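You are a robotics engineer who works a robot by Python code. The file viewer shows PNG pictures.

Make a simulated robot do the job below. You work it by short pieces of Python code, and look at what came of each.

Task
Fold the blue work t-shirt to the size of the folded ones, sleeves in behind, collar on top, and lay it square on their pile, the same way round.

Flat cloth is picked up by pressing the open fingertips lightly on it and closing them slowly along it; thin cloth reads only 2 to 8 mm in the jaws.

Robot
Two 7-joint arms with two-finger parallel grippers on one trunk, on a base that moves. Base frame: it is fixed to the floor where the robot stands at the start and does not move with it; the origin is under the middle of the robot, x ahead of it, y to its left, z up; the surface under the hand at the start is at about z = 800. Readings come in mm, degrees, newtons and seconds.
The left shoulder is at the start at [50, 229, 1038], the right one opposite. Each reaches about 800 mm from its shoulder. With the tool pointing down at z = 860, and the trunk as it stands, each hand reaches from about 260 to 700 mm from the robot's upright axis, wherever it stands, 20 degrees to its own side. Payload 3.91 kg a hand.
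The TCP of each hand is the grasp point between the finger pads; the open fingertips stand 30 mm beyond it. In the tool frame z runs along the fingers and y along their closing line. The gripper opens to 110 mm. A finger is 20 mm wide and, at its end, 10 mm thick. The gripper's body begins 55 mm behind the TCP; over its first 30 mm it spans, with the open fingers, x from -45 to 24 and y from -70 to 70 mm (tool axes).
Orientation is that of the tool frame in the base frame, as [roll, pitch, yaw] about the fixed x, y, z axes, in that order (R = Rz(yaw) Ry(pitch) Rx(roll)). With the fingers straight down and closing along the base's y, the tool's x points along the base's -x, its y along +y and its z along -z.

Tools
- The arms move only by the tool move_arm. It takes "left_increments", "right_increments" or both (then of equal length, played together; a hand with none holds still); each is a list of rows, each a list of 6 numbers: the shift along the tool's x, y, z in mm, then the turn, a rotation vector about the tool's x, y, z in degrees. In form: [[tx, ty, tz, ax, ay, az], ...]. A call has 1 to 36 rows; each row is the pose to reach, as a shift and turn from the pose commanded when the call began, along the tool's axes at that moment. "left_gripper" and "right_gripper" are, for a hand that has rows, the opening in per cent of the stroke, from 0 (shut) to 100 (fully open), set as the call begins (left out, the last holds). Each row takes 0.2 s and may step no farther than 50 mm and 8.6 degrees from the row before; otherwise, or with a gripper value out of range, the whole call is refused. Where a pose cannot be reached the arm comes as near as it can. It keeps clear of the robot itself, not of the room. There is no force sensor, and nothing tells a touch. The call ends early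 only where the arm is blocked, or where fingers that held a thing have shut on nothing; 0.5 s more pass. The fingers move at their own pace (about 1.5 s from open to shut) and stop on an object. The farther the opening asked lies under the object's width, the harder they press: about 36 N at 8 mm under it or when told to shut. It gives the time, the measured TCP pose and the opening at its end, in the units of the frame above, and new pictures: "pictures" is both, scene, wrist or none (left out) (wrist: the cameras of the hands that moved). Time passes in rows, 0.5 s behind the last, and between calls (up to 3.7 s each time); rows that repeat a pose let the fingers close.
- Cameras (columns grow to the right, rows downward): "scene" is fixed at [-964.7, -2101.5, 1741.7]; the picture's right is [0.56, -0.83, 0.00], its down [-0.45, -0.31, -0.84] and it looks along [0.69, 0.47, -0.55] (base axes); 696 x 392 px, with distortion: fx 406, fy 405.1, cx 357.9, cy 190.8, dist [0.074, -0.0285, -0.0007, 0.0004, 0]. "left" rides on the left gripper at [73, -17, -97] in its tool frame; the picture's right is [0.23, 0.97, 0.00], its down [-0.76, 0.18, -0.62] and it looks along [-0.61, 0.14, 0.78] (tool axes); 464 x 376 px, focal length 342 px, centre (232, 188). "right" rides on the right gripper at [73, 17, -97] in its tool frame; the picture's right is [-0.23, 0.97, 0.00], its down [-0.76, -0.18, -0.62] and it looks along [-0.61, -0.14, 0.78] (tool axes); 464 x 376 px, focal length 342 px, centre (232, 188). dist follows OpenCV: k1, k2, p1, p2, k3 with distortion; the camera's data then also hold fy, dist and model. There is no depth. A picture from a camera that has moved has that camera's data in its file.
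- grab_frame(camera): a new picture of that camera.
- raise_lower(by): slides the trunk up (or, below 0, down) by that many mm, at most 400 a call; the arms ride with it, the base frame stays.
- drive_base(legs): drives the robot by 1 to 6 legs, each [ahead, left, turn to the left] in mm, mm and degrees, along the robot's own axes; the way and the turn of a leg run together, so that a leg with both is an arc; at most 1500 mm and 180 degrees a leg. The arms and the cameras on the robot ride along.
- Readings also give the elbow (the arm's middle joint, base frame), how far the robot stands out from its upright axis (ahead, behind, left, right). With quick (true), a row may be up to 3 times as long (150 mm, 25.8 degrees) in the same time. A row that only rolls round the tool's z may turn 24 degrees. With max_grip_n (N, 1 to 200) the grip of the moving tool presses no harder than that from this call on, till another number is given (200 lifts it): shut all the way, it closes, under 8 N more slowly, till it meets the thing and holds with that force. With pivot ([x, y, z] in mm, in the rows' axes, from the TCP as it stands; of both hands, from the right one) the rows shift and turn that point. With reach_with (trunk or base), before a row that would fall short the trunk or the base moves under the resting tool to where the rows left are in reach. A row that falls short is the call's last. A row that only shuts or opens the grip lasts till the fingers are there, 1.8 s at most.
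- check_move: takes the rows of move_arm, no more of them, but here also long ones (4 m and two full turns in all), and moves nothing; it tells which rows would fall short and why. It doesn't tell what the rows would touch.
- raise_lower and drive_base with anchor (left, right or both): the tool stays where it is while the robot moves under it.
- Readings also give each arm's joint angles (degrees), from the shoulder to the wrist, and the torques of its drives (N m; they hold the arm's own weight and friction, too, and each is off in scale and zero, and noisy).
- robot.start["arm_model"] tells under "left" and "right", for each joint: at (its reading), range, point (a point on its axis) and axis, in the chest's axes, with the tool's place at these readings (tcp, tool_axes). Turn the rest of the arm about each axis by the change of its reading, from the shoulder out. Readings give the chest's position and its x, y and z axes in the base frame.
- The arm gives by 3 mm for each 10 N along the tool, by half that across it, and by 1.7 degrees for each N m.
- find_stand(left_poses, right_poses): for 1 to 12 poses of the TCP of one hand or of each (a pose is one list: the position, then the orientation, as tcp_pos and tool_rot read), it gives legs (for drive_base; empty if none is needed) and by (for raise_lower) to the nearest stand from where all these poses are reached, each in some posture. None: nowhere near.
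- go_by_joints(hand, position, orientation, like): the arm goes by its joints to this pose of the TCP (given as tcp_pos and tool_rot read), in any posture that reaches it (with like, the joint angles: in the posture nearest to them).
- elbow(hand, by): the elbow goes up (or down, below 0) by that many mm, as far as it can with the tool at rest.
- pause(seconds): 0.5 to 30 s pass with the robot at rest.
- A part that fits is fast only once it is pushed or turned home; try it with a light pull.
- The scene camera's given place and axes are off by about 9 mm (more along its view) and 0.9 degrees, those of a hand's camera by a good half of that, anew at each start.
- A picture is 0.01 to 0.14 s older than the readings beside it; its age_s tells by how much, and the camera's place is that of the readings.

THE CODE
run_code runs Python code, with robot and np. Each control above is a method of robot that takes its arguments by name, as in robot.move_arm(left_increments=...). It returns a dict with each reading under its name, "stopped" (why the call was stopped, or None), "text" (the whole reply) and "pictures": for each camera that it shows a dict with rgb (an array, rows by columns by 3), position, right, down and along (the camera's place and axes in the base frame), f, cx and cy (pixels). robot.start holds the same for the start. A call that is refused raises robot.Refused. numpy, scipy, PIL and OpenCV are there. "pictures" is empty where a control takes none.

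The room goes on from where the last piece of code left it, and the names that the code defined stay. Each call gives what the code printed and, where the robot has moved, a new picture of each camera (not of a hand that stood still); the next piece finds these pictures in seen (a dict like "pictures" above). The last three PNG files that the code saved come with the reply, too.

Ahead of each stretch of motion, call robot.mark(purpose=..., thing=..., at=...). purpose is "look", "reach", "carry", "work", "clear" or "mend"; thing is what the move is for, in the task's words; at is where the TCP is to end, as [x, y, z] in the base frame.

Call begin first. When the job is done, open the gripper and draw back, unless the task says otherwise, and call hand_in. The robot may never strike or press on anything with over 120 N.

Request:
begin()

```text
The code runs in /workdir/runs/start0.
clock: 0.0
left_tcp_pos: [507.2, 275.5, 1044.2]
left_tool_rot: [179.9, 0.3, 179.6]
left_gripper_width: 109.9
left_joint angles: [127.7, 41.4, -113.6, 78.2, -64.0, 98.2, -147.5]
left_joint torques: [12.14, -3.33, 6.0, -3.12, 0.19, -0.21, -0.15]
left_elbow: [248.0, 420.2, 1181.2]
right_tcp_pos: [400.0, -124.6, 1037.1]
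right_tool_rot: [-180.0, 0.3, 179.5]
right_gripper_width: 109.9
right_joint angles: [121.5, 35.6, -93.9, 103.1, -62.0, 98.2, -110.9]
right_joint torques: [10.71, -0.91, 5.38, -1.92, 0.0, 0.03, 0.01]
right_elbow: [275.0, -393.2, 1174.1]
trunk travel left (down, up): [-258.0, 245.0]
robot x, y, heading: [0.3, -3.1, 0.2]
stands out: [550.0, 300.0, 490.0, 450.0]
chest position: [0.1, -0.2, 1037.9]
chest axes: [[1.0, 0.0, 0.0], [0.0, 1.0, 0.0], [0.0, 0.0, 1.0]]
at 0 s; pictures: scene, right, left
```

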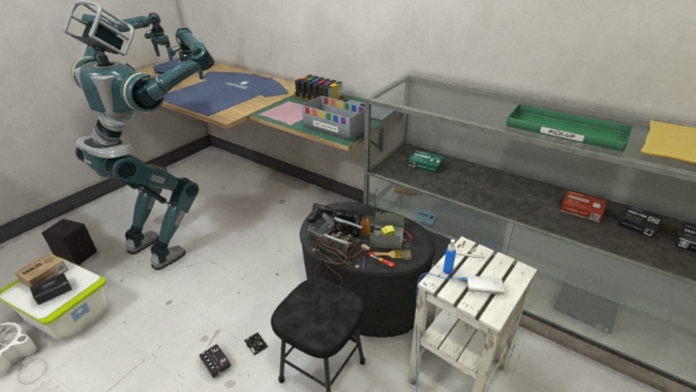

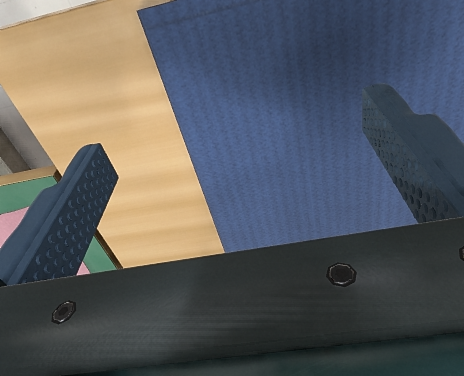

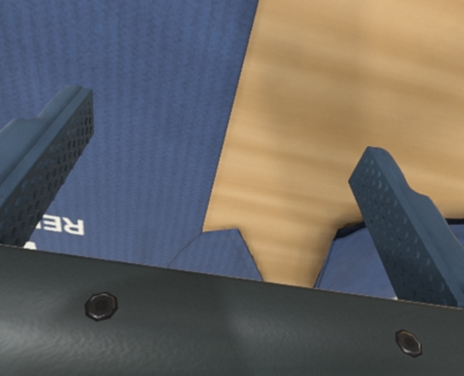

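```python
from PIL import Image
import cv2
s=robot.start
print(s.keys())
for k,v in s['pictures'].items():
    print(k,{a:(b if a!='rgb' else b.shape) for a,b in v.items()})
print(s['arm_model'])
im=s['pictures']['scene']['rgb']
Image.fromarray(im[20:160,110:370]).resize((1560,840),Image.BICUBIC).save('a.png')
```

```text
dict_keys(['stopped', 'text', 'clock', 'left_tcp_pos', 'left_tool_rot', 'left_gripper_width', 'left_joint angles', 'left_joint torques', 'left_elbow', 'right_tcp_pos', 'right_tool_rot', 'right_gripper_width', 'right_joint angles', 'right_joint torques', 'right_elbow', 'trunk travel left (down, up)', 'robot x, y, heading', 'stands out', 'chest position', 'chest axes', 'pictures', 'arm_model'])
scene {'position': array([ -964.7, -2101.5,  1741.7]), 'right': array([ 0.5625, -0.8268,  0.    ]), 'down': array([-0.4547, -0.3094, -0.8352]), 'along': array([ 0.6905,  0.4698, -0.55  ]), 'f': 406.0, 'cx': 357.9, 'cy': 190.8, 'fy': 405.1, 'dist': array([ 0.074 , -0.0285, -0.0007,  0.0004,  0.    ]), 'model': 'radial', 'age_s': 0.104, 'rgb': (392, 696, 3)}
right {'position': array([ 327.5, -106.8, 1133.6]), 'right': array([0.2366, 0.9716, 0.0019]), 'down': array([ 0.7568, -0.1855,  0.6267]), 'along': array([ 0.6093, -0.1469, -0.7792]), 'f': 342.2, 'cx': 232.0, 'cy': 188.0, 'age_s': 0.106, 'rgb': (376, 464, 3)}
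left {'position': array([ 433.6,  258.6, 1141.2]), 'right': array([-2.201e-01,  9.754e-01,  8.000e-04]), 'down': array([0.7593, 0.1708, 0.628 ]), 'along': array([ 0.6124,  0.1389, -0.7783]), 'f': 342.2, 'cx': 232.0, 'cy': 188.0, 'age_s': 0.112, 'rgb': (376, 464, 3)}
{'left': {'at': [127.7, 41.42, -113.58, 78.16, -63.98, 98.25, -147.52], 'range': [[-66.0, 170.0], [-23.0, 147.0], [-147.0, 147.0], [2.0, 144.0], [-164.0, 164.0], [-115.0, 115.0], [-172.0, 172.0]], 'point': [[50.0, 164.6, 0.0], [50.0, 229.0, 0.0], [105.2, 290.5, 42.6], [248.4, 420.3, 143.2], [336.8, 384.6, 166.1], [506.3, 275.0, 196.2], [506.6, 275.1, 141.2]], 'axis': [[0.0, -1.0, 0.0], [-0.6115, 0.0, 0.7912], [-0.5933, -0.6615, -0.4586], [0.351, 0.3, -0.887], [-0.8307, 0.5369, -0.1472], [0.5422, 0.8402, 0.0043], [-0.0055, -0.0016, 1.0]], 'slides': [False, False, False, False, False, False, False], 'tcp': [507.3, 275.3, 6.2], 'tool_axes': [[-1.0, 0.0062, -0.0055], [0.0062, 1.0, 0.0016], [0.0055, 0.0016, -1.0]]}, 'right': {'at': [121.49, 35.65, -93.87, 103.13, -61.95, 98.15, -110.87], 'range': [[-66.0, 170.0], [-23.0, 147.0], [-147.0, 147.0], [2.0, 144.0], [-164.0, 164.0], [-115.0, 115.0], [-172.0, 172.0]], 'point': [[50.0, -164.6, 0.0], [50.0, -229.0, 0.0], [114.4, -283.2, 39.5], [275.4, -393.5, 136.5], [325.9, -312.6, 159.7], [399.3, -124.5, 188.9], [399.5, -124.5, 133.9]], 'axis': [[0.0, -1.0, 0.0], [0.5223, 0.0, -0.8527], [0.6929, -0.5828, 0.4244], [-0.4876, 0.0548, 0.8713], [0.3598, 0.922, 0.1434], [-0.9313, 0.3642, -0.0045], [0.0048, -0.0002, -1.0]], 'slides': [False, False, False, False, False, False, False], 'tcp': [400.2, -124.6, -1.1], 'tool_axes': [[-1.0, 0.0084, -0.0048], [0.0084, 1.0, -0.0001], [0.0048, -0.0002, -1.0]]}}
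at 0 s; pictures: a.png
```

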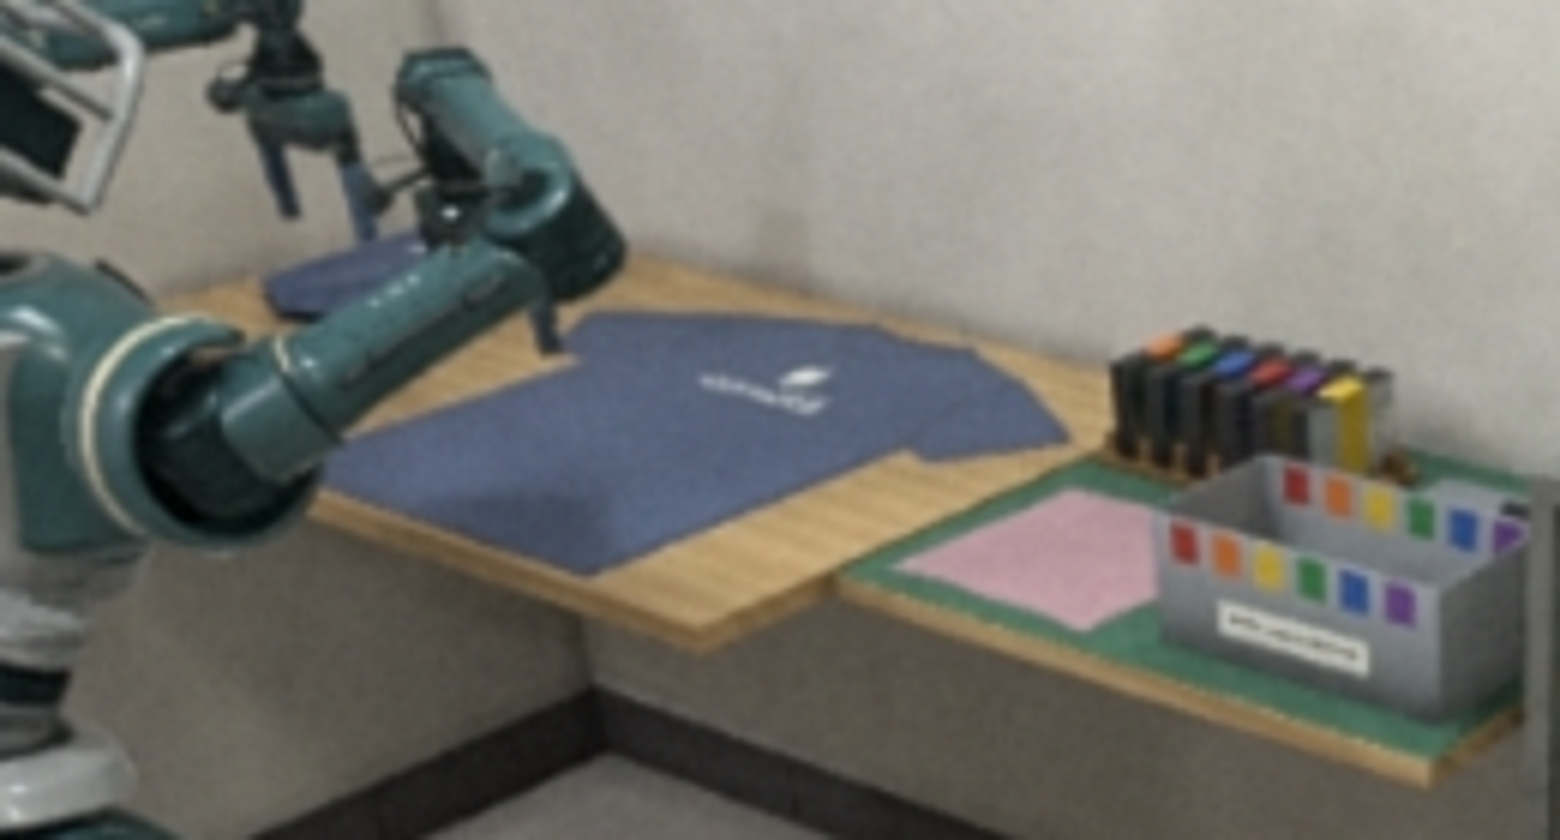

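```python
from scipy.spatial.transform import Rotation as Rot
from PIL import ImageDraw
def proj(cam,P):
    P=np.asarray(P,float); d=P-cam['position']
    x=d@cam['right']; y=d@cam['down']; z=d@cam['along']
    z=np.where(z>1,z,np.nan)
    x=x/z;y=y/z
    if 'dist' in cam:
        k1,k2,p1,p2,k3=cam['dist']; r2=x*x+y*y
        f=1+k1*r2+k2*r2*r2+k3*r2**3
        x,y=x*f+2*p1*x*y+p2*(r2+2*x*x), y*f+p1*(r2+2*y*y)+2*p2*x*y
    return np.stack([cam['cx']+cam['f']*x, cam['cy']+cam.get('fy',cam['f'])*y],-1)
def ray(cam,u,v):
    if 'dist' in cam:
        K=np.array([[cam['f'],0,cam['cx']],[0,cam['fy'],cam['cy']],[0,0,1]])
        x,y=cv2.undistortPoints(np.array([[[u,v]]],float),K,np.array(cam['dist']))[0,0]
    else:
        x=(u-cam['cx'])/cam['f']; y=(v-cam['cy'])/cam['f']
    d=cam['along']+x*cam['right']+y*cam['down']
    return d/np.linalg.norm(d)
def bp(cam,u,v,z=800):
    d=ray(cam,u,v); t=(z-cam['position'][2])/d[2]
    return cam['position']+t*d
def ortho(cam,xr=(200,1200),yr=(-600,900),z=800,s=1.0,grid=100,name=None):
    xs=np.arange(xr[1],xr[0],-1/s); ys=np.arange(yr[1],yr[0],-1/s)
    X,Y=np.meshgrid(xs,ys,indexing='ij')
    uv=proj(cam,np.stack([X,Y,np.full_like(X,z)],-1))
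    uv=np.nan_to_num(uv,nan=-100).astype(np.float32)
    o=cv2.remap(cam['rgb'],uv[...,0],uv[...,1],cv2.INTER_CUBIC)
    im=Image.fromarray(o)
    if grid:
        d=ImageDraw.Draw(im,'RGBA')
        for x in range(int(np.ceil(xr[0]/grid))*grid,xr[1]+1,grid):
            r=(xr[1]-x)*s; d.line([(0,r),(im.width,r)],fill=(255,255,0,70)); d.text((2,r+1),str(x),fill=(255,255,0))
        for y in range(int(np.ceil(yr[0]/grid))*grid,yr[1]+1,grid):
            c=(yr[1]-y)*s; d.line([(c,0),(c,im.height)],fill=(255,255,0,70)); d.text((c+2,2),str(y),fill=(255,255,0))
    if name: im.save(name)
    return im
P0=s['pictures']
ortho(P0['scene'],name='a.png');ortho(P0['left'],name='b.png');ortho(P0['right'],name='c.png')
```

```text
at 0 s; pictures: a.png, b.png, c.png
```

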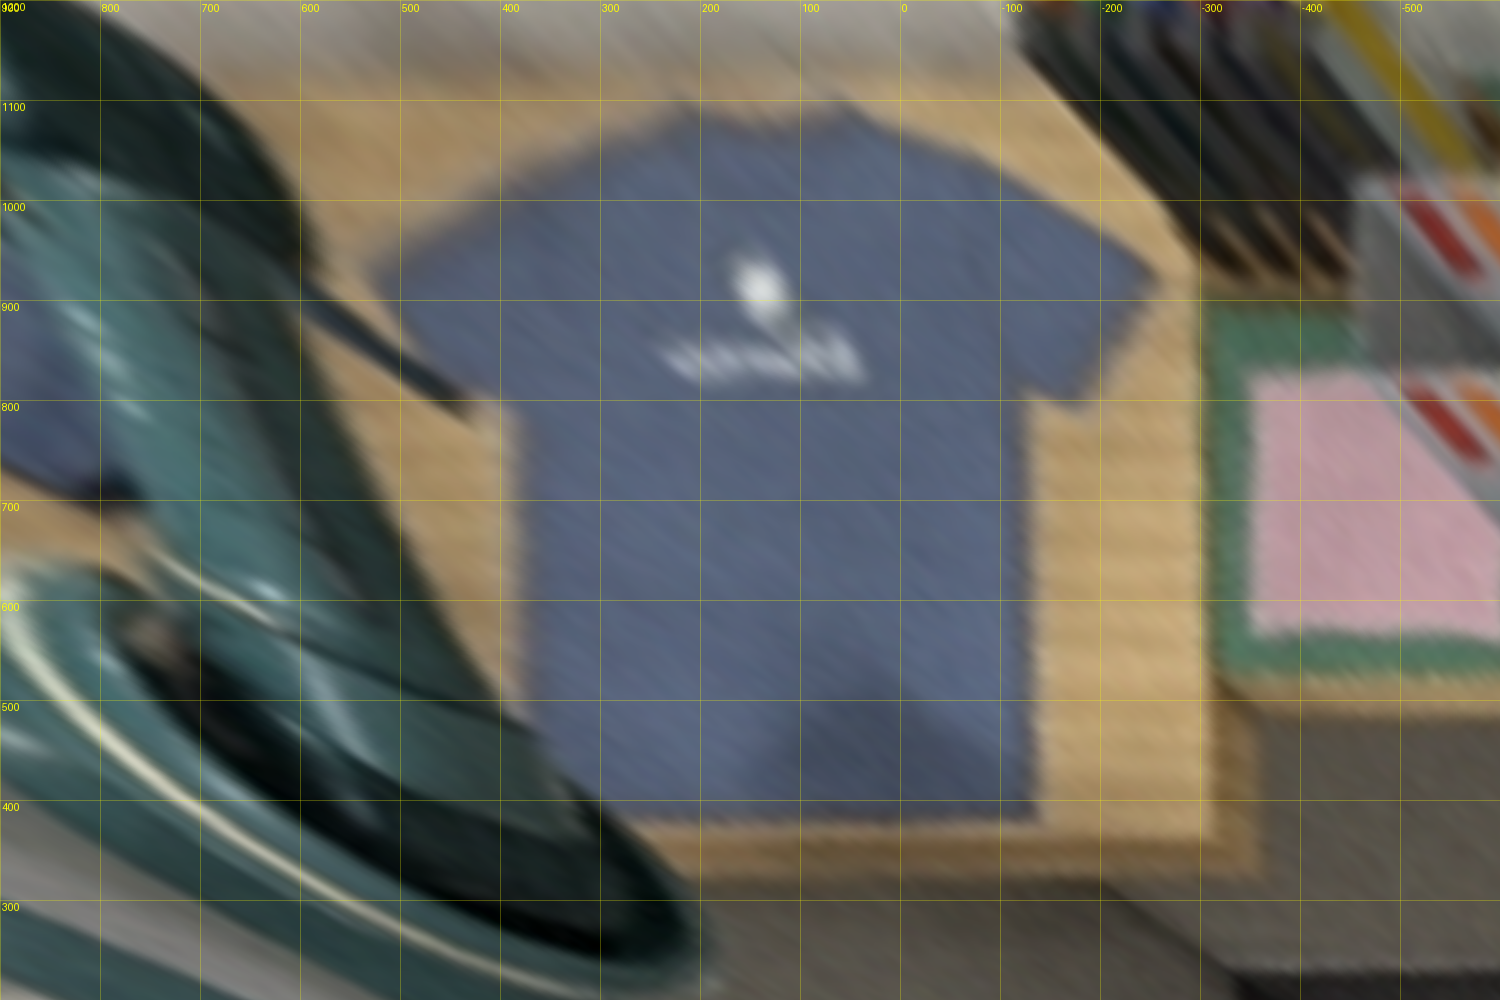

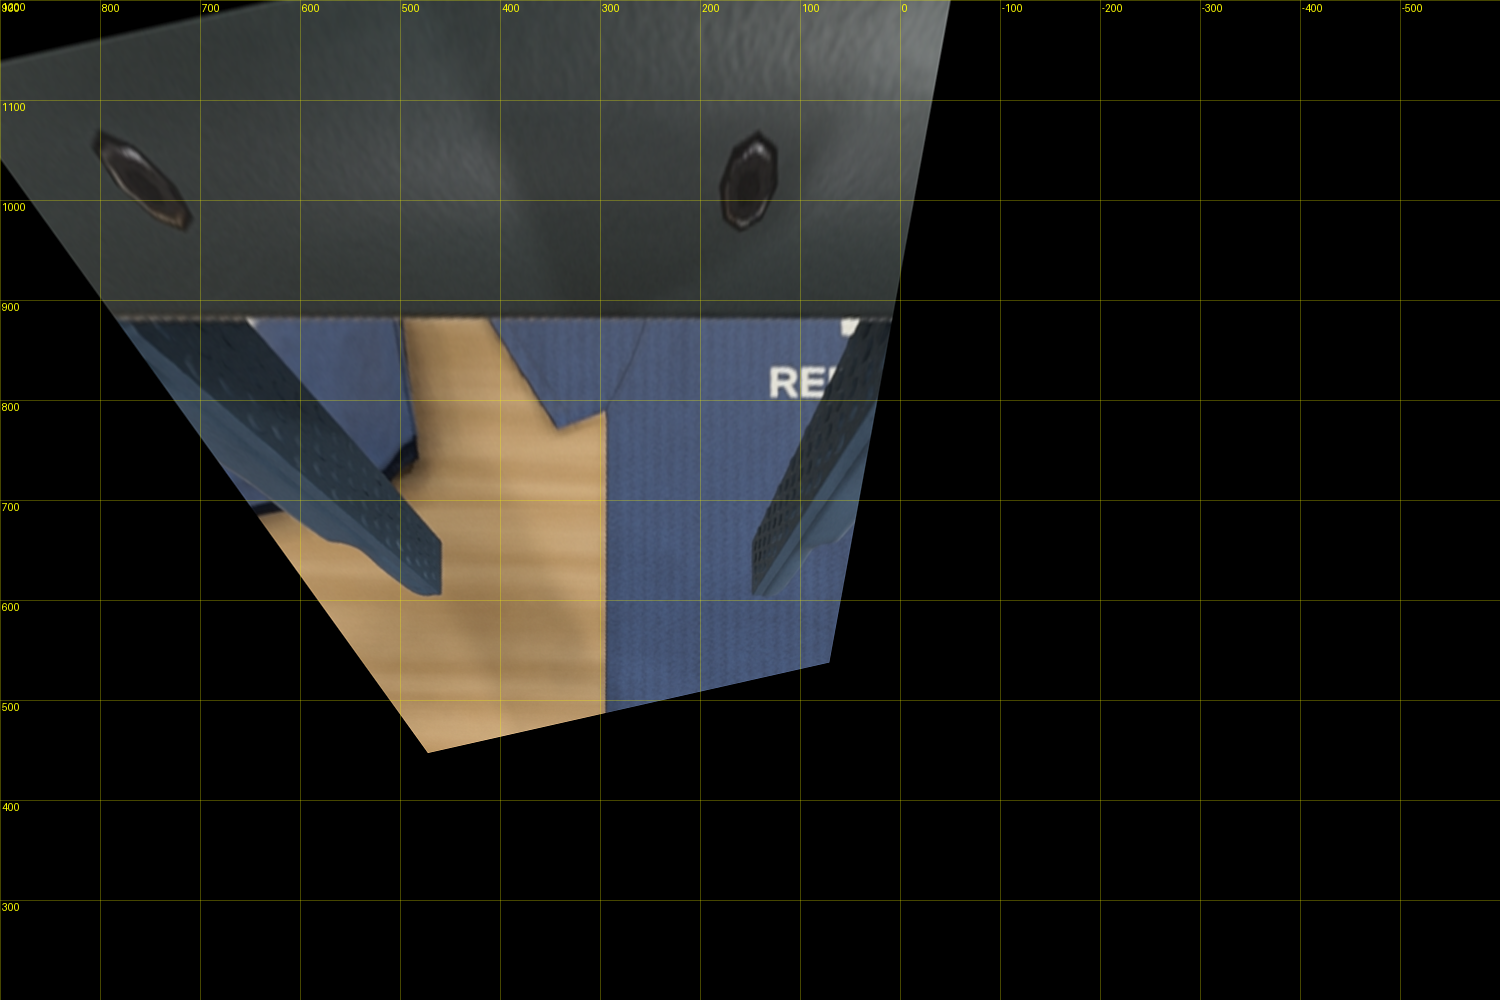

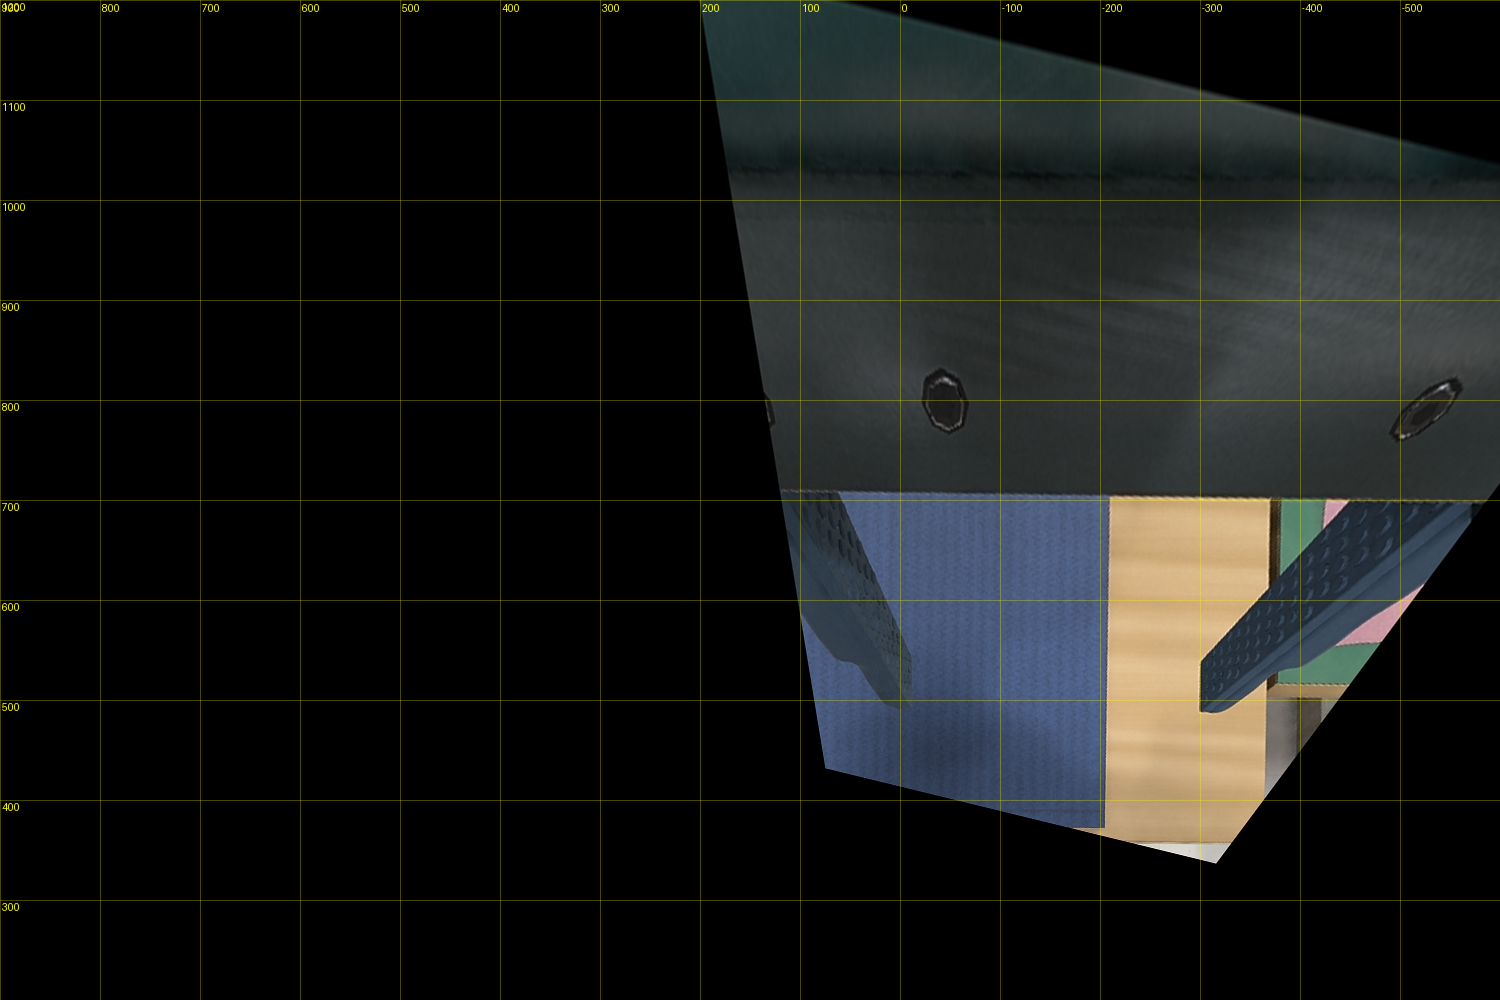

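```python
from scipy.spatial.transform import Slerp
last=dict(s)
def RR(rpy): return Rot.from_euler('xyz',rpy,degrees=True)
DOWN=Rot.from_matrix(np.diag([-1.,1,-1]))
def ori(yaw=0,fwd=0,side=0,spin=0):
    # spin about own axis, lean fingers to +x (fwd) / +y (side), then yaw about base z
    return Rot.from_euler('z',yaw,degrees=True)*Rot.from_euler('y',-fwd,degrees=True)*Rot.from_euler('x',side,degrees=True)*Rot.from_euler('z',spin,degrees=True)*DOWN
cmd={}
def sync(r=None,hands=('left','right')):
    r=r or last
    for h in hands: cmd[h]=(np.array(r[h+'_tcp_pos'],float),RR(r[h+'_tool_rot']))
sync()
def torows(h,poses):
    p0,R0=cmd[h]
    return [list(map(float,np.r_[R0.inv().apply(np.asarray(p,float)-p0),(R0.inv()*R).as_rotvec(degrees=True)])) for p,R in poses]
def seg(a,b,n,ease=True):
    sl=Slerp([0,1],Rot.concatenate([a[1],b[1]])); out=[]
    for i in range(1,n+1):
        t=i/n
        if ease: t=0.5*t+0.5*(0.5-0.5*np.cos(np.pi*t))
        out.append((np.asarray(a[0],float)*(1-t)+np.asarray(b[0],float)*t,sl(t)))
    return out
def need(a,b,v=35,w=6):
    return max(1,int(np.ceil(max(np.linalg.norm(np.asarray(a[0],float)-np.asarray(b[0],float))/v,np.degrees((a[1].inv()*b[1]).magnitude())/w))))
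def show(r):
    for h in ('left','right'):
        print(h,r[h+'_tcp_pos'],r[h+'_tool_rot'],'w',r[h+'_gripper_width'],'j',r[h+'_joint angles'],'elb',r[h+'_elbow'])
    print('stopped',r['stopped'],'base',r['robot x, y, heading'],'chest',r['chest position'],'t',r['clock'])
def play(L=None,R=None,lg=None,rg=None,pics='none',quiet=False,**kw):
    global last
    if L is not None and R is not None:
        n=max(len(L),len(R)); L=L+[L[-1]]*(n-len(L)); R=R+[R[-1]]*(n-len(R))
    a=dict(kw)
    if L is not None: a['left_increments']=torows('left',L)
    if R is not None: a['right_increments']=torows('right',R)
    if lg is not None: a['left_gripper']=lg
    if rg is not None: a['right_gripper']=rg
    if pics!='none': a['pictures']=pics
    r=robot.move_arm(**a); last=r
    for h,Q in (('left',L),('right',R)):
        if Q is not None:
            cmd[h]=(np.asarray(Q[-1][0],float),Q[-1][1])
    if r['stopped']:
        print('STOPPED',r['text']); sync(r)
    elif not quiet: show(r)
    return r
def check(L=None,R=None):
    a={}
    if L is not None: a['left_increments']=torows('left',L)
    if R is not None: a['right_increments']=torows('right',R)
    r=robot.check_move(**a); print(r['text']); return r
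Lt=(np.array([540,470,1130.]),ori(yaw=5,fwd=14))
Rt=(np.array([560,10,1140.]),ori(yaw=8,fwd=16))
n=max(need(cmd['left'],Lt),need(cmd['right'],Rt))
r=check(seg(cmd['left'],Lt,n),seg(cmd['right'],Rt,n)); print(r.keys())
```

```text
left hand would fall short: row 7 (row 7: joint 7 at its end (1 is at the shoulder); short by 17.0 mm and 1.0 degrees; another posture of the arm reaches the last pose; with reach_with the robot looks for a place from which the rows are in reach)
dict_keys(['stopped', 'text', 'left hand would fall short', 'pictures'])
at 0 s; pictures: scene
```

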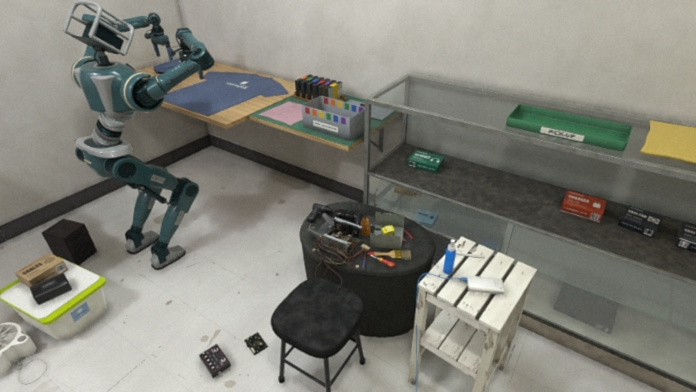

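```python
from scipy.optimize import least_squares
AM=s['arm_model']
def fk(h,q):
    m=AM[h]; R=np.eye(3); t=np.zeros(3); pts=[]
    for i in range(7):
        a=np.array(m['axis'][i]); a=a/np.linalg.norm(a); p=np.array(m['point'][i])
        pts.append(R@p+t)
        Ri=Rot.from_rotvec(a*np.radians(q[i]-m['at'][i])).as_matrix()
        t=R@(p-Ri@p)+t; R=R@Ri
    return R@np.array(m['tcp'])+t, R@np.array(m['tool_axes']).T, pts
def ik(h,p,R,chest,q0,head=0,marg=3):
    Rc=Rot.from_euler('z',head,degrees=True)
    pl=Rc.inv().apply(np.asarray(p,float)-np.asarray(chest,float)); Rl=(Rc.inv()*R).as_matrix()
    rg=np.array(AM[h]['range']); lo=rg[:,0]+marg; hi=rg[:,1]-marg
    q0=np.clip(np.array(q0,float),lo+.01,hi-.01)
    def f(q):
        a,B,_=fk(h,q)
        return np.r_[a-pl, 200*Rot.from_matrix(Rl.T@B).as_rotvec(), 0.02*(q-q0)]
    r=least_squares(f,q0,bounds=(lo,hi),max_nfev=60)
    e=f(r.x); return r.x,np.linalg.norm(e[:3]),np.degrees(np.linalg.norm(e[3:6])/200)
Lt=(np.array([540,440,1130.]),ori(yaw=22,fwd=14))
Rt=(np.array([560,10,1140.]),ori(yaw=8,fwd=16))
n=max(need(cmd['left'],Lt),need(cmd['right'],Rt))
r=check(seg(cmd['left'],Lt,n),seg(cmd['right'],Rt,n))
for h,T in (('left',Lt),('right',Rt)):
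    print(ik(h,*T,s['chest position'],s[h+'_joint angles']))
def camof(h,p,R):
    sg=-1 if h=='left' else 1
    c0=P0[h]; R0=RR(s[h+'_tool_rot']); p0=np.array(s[h+'_tcp_pos'])
    T=R*R0.inv()
    return dict(position=p+T.apply(c0['position']-p0),right=T.apply(c0['right']),down=T.apply(c0['down']),along=T.apply(c0['along']),f=c0['f'],cx=c0['cx'],cy=c0['cy'])
for h,T in (('left',Lt),('right',Rt)):
    c=camof(h,*T); print(h,[bp(c,u,v).round() [:2] for u,v in ((0,0),(464,0),(0,250),(232,260),(464,270))])
```

```text
every row is in reach
(array([ 134.81078552,   44.78101829, -118.1090879 ,   54.57335392,
        -74.65886759,   99.54303267, -153.52519617]), np.float64(0.004361217263911315), np.float64(0.001004837918289926))
(array([ 124.13381596,   -3.74697989,  -96.19704842,   39.96427916,
        -71.00133036,   97.7214528 , -143.31632394]), np.float64(0.02640872115746006), np.float64(0.006937668400805264))
left [array([778., 250.]), array([466., 677.]), array([1535.,  329.]), array([1162.,  849.]), array([ 811., 1337.])]
right [array([ 631., -236.]), array([692., 307.]), array([1201., -605.]), array([1392.,  -36.]), array([1655.,  752.])]
at 0 s; pictures: scene
```

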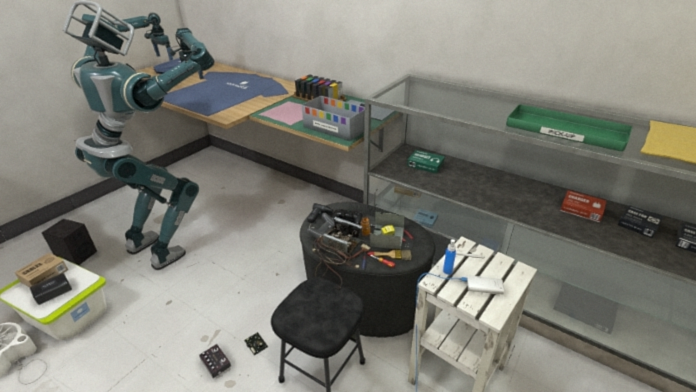

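```python
Lt=(np.array([550,430,1130.]),ori(yaw=19,fwd=12))
Rt=(np.array([560,10,1130.]),ori(yaw=10,fwd=14))
n=max(need(cmd['left'],Lt),need(cmd['right'],Rt))
robot.mark(purpose='look',thing='pile of folded t-shirts and the collar of the blue work t-shirt',at=Lt[0].tolist())
r=play(seg(cmd['left'],Lt,n),seg(cmd['right'],Rt,n),pics='both')
P1=r['pictures']
ortho(P1['left'],xr=(550,1200),yr=(200,1000),s=1.6,name='a.png');ortho(P1['right'],xr=(550,1200),yr=(-450,550),s=1.5,name='b.png')
```

```text
left [549.7, 429.8, 1130.1] [180.0, 11.9, -161.1] w 109.9 j [131.9, 41.5, -115.8, 49.1, -73.9, 101.6, -157.8] elb [238.0, 421.0, 1193.8]
right [560.2, 10.0, 1129.1] [-179.9, 13.8, -169.8] w 109.9 j [121.3, -3.9, -91.8, 39.1, -74.7, 100.0, -145.4] elb [312.9, -187.8, 1197.0]
stopped None base [0.3, -3.1, 0.2] chest [0.2, -0.3, 1037.9] t 1.9
at 2 s; pictures: scene, right, left, a.png, b.png
```

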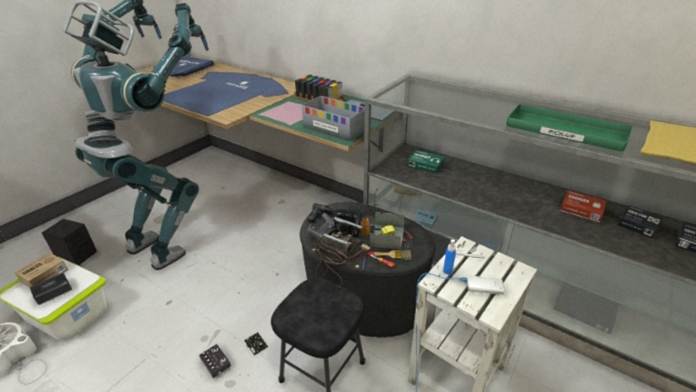

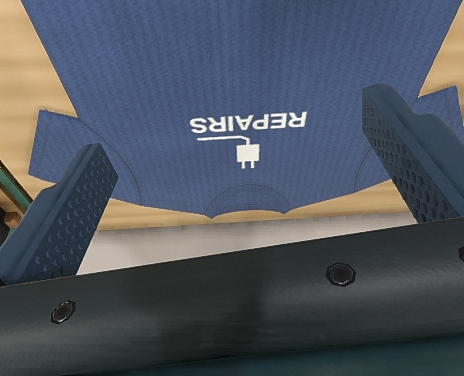

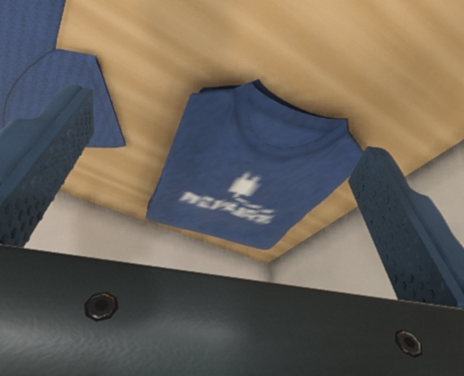

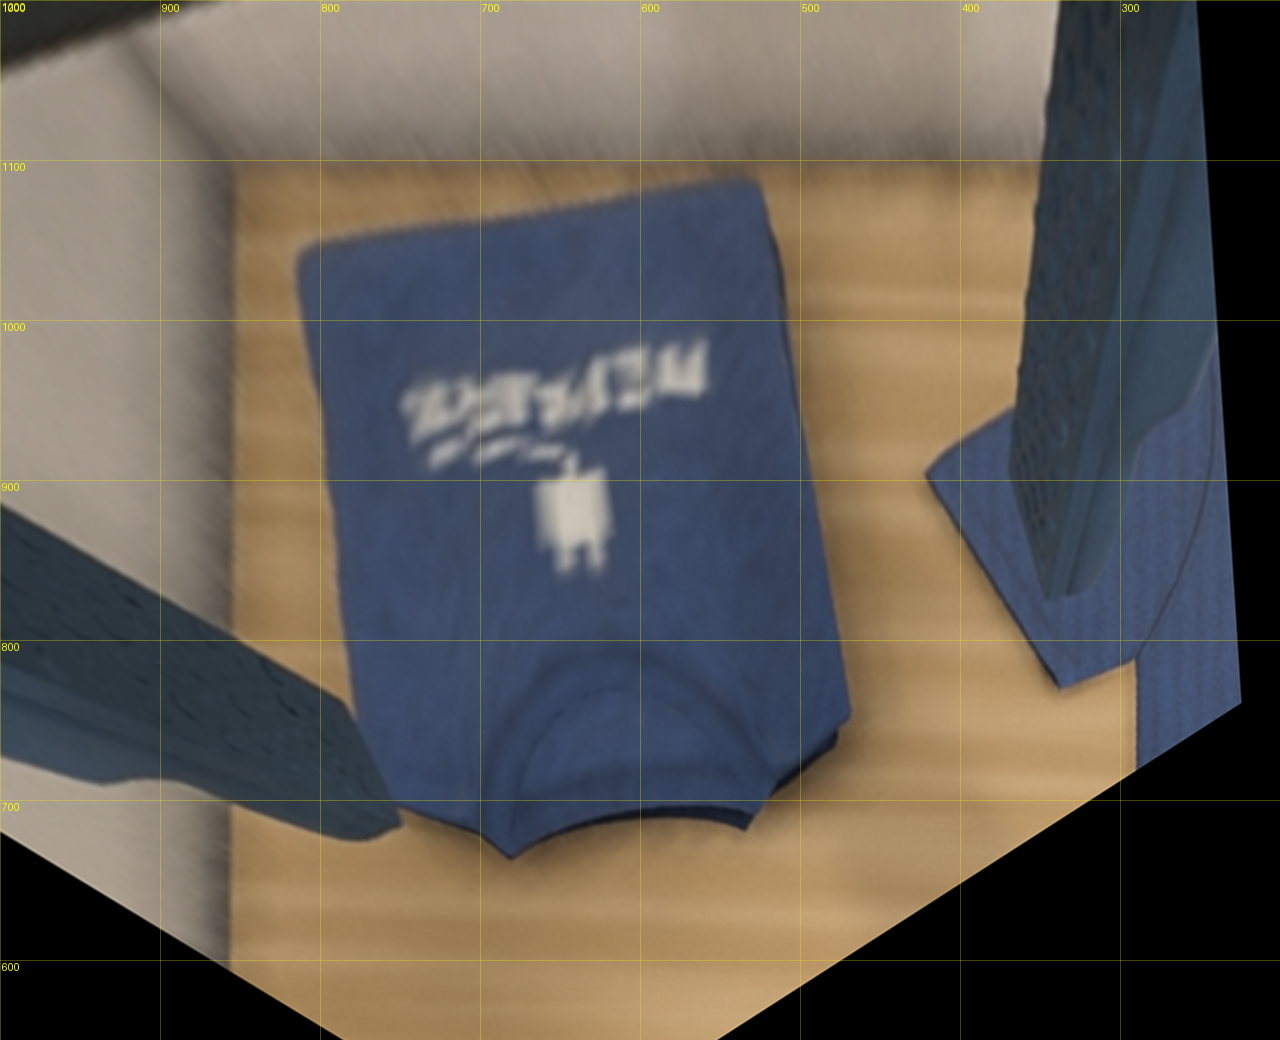

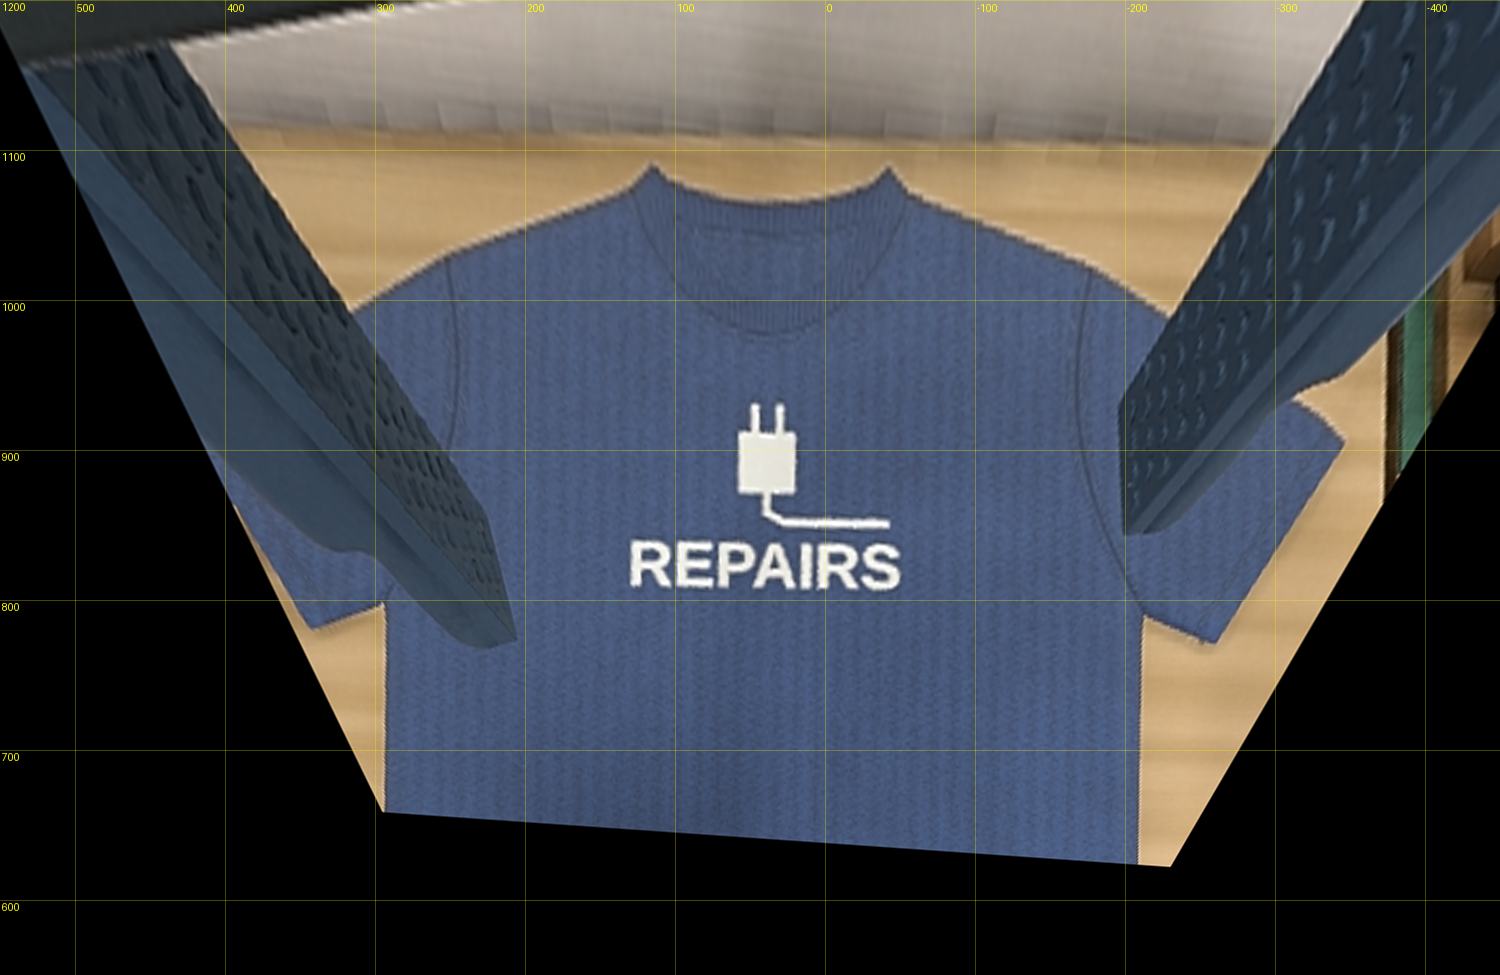

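```python
sc=P1['scene']
im=Image.fromarray(sc['rgb'][0:290,40:310]).resize((1080,1160),Image.BICUBIC); d=ImageDraw.Draw(im)
for z in range(0,1500,100):
    for x in (0,100,200):
        u,v=proj(sc,[x,60,z]); u=(u-40+.5)*4; v=(v+.5)*4
        d.ellipse([u-2,v-2,u+2,v+2],fill=(255,0,0) if x==0 else (255,255,0))
        if x==0:d.text((u-30,v),str(z),fill=(255,0,0))
im.save('a.png')
Image.fromarray(sc['rgb'][45:95,150:240]).resize((1260,700),Image.BICUBIC).save('b.png')
Image.fromarray(P1['left']['rgb'][60:280,120:400]).resize((1400,1100),Image.BICUBIC).save('c.png')
def rpy(R): return R.as_euler('xyz',degrees=True).round(1).tolist()
for x in (700,800,850,900,950,1000,1050):
    try:
        print(x,robot.find_stand(left_poses=[[x,180,830]+rpy(ori(0,30))],right_poses=[[x,-90,830]+rpy(ori(0,30))])['text'])
    except Exception as e: print(x,e)
```

```text
700 legs: [[150.0, 0.0, 0.0]]
by: 0.0
800 legs: [[225.0, 0.0, 0.0]]
by: 0.0
850 legs: [[225.0, 75.0, 0.0]]
by: 0.0
900 legs: [[225.0, 75.0, 0.0]]
by: 0.0
950 legs: None
by: None
1000 legs: None
by: None
1050 legs: None
by: None
at 2 s; pictures: scene, a.png, b.png, c.png
```

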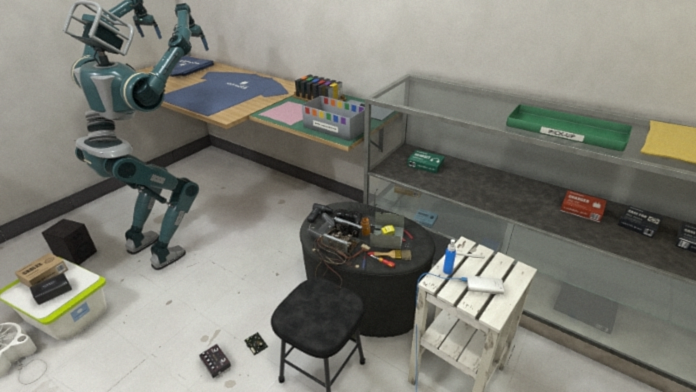

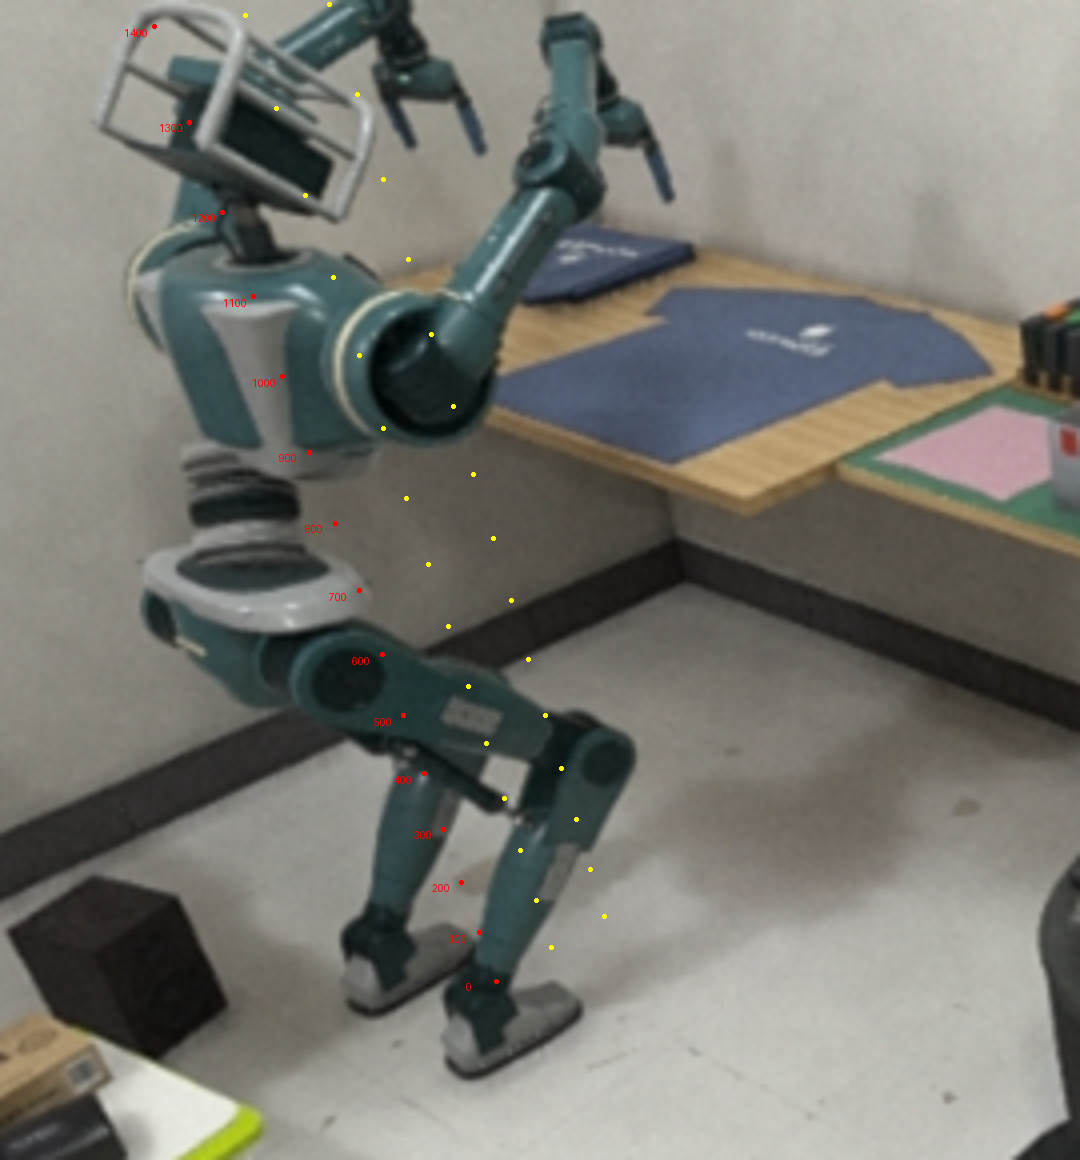

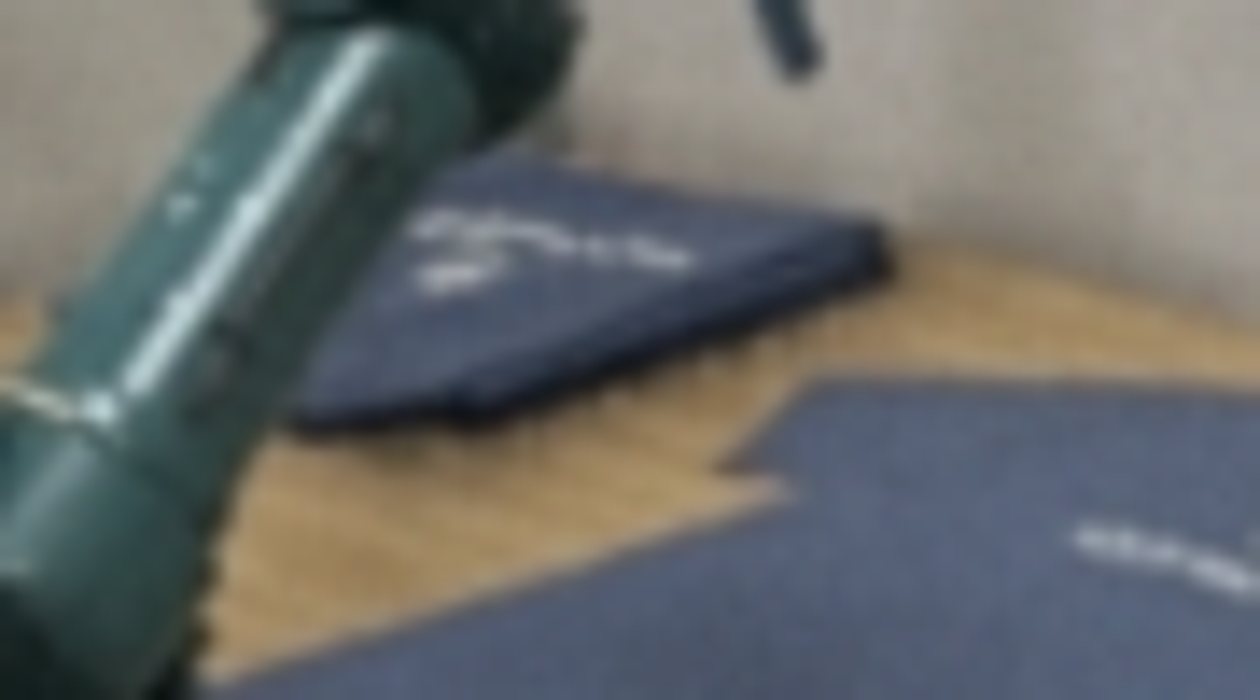

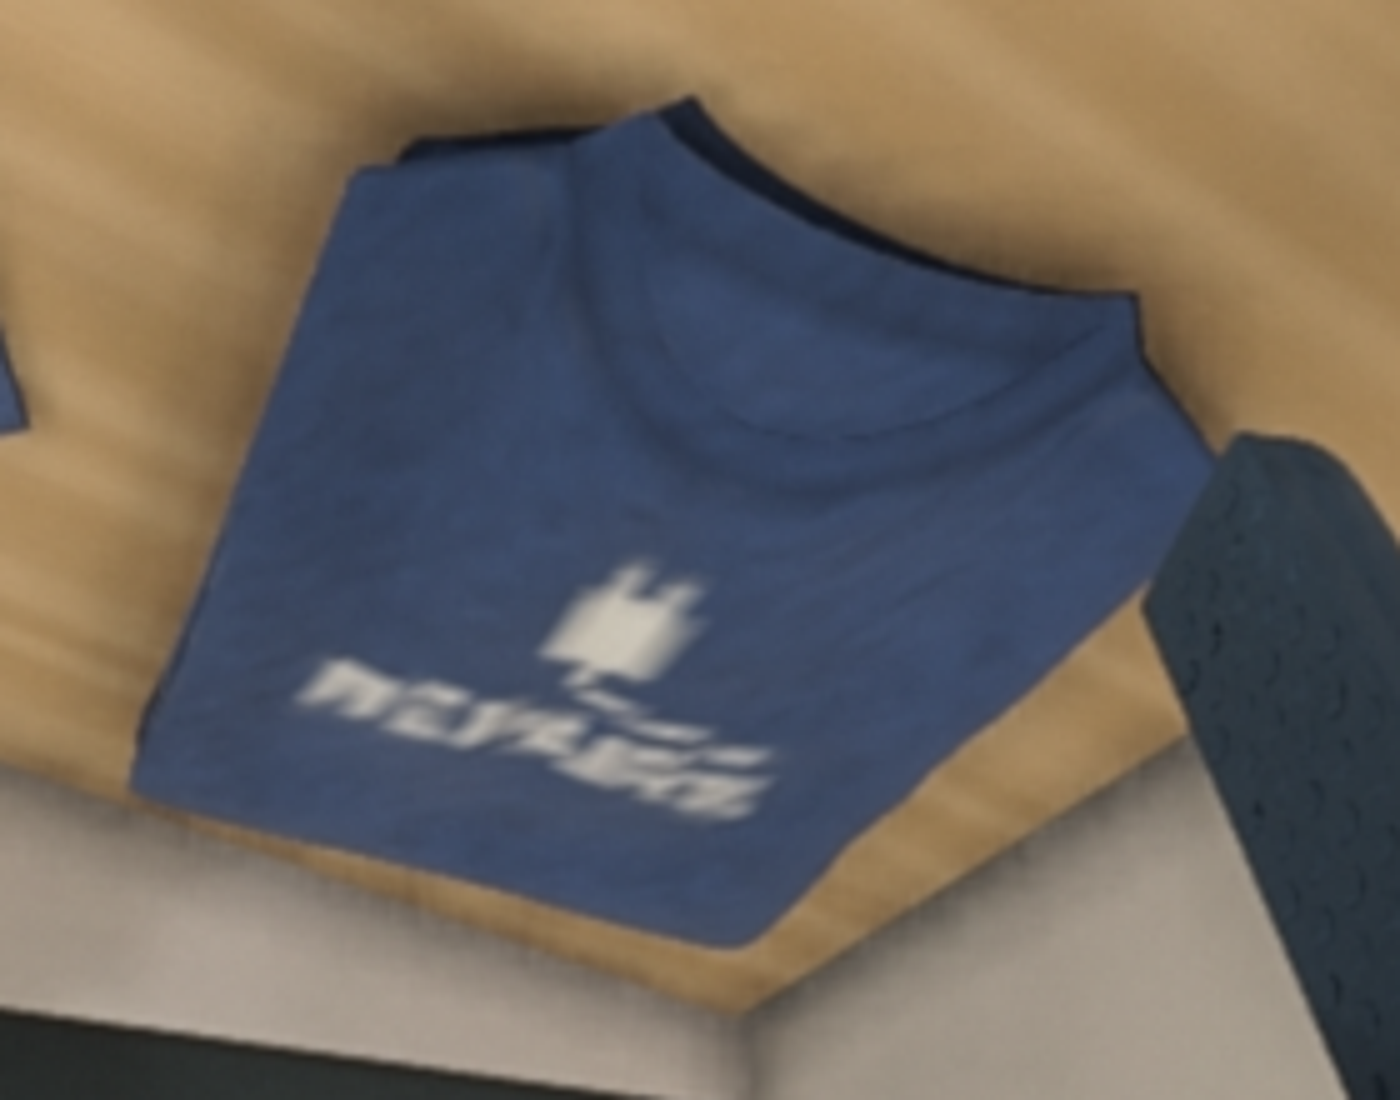

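```python
def crop(cam,u,v,r=20,k=10):
    a=np.pad(cam['rgb'],((r,r),(r,r),(0,0)))
    im=Image.fromarray(a[v:v+2*r,u:u+2*r]).resize((2*r*k,2*r*k),Image.BICUBIC); d=ImageDraw.Draw(im,'RGBA')
    for i in range(-r,r):
        if (u+i)%5==0: c=(i+r+.5)*k; d.line([(c,0),(c,2*r*k)],fill=(255,255,0,50)); d.text((c+1,0),str(u+i),fill=(255,255,0))
        if (v+i)%5==0: c=(i+r+.5)*k; d.line([(0,c),(2*r*k,c)],fill=(255,255,0,50)); d.text((0,c+1),str(v+i),fill=(255,255,0))
    return im
def sheet(ims,cols,name):
    w,h=ims[0].size; S=Image.new('RGB',(w*cols,h*((len(ims)+cols-1)//cols)))
    for i,m in enumerate(ims): S.paste(m,((i%cols)*w,(i//cols)*h))
    S.save(name)
def tri(obs):
    A=np.zeros((3,3)); b=np.zeros(3)
    for c,u,v in obs:
        d=ray(c,u,v); M=np.eye(3)-np.outer(d,d); A+=M; b+=M@c['position']
    p=np.linalg.solve(A,b)
    return p.round(1),[ (proj(c,p)-[u,v]).round(1).tolist() for c,u,v in obs]
sheet([crop(P0['left'],238,229),crop(P1['left'],96,56),crop(P1['right'],450,90),crop(P0['left'],204,232),
       crop(P1['left'],57,49),crop(P1['right'],420,100),crop(P0['left'],338,234),crop(P1['left'],195,92),
       crop(P0['left'],70,226),crop(P1['right'],298,120),crop(P0['right'],137,15),crop(P0['left'],400,295)],4,'a.png')
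```

```text
at 2 s; pictures: a.png
```

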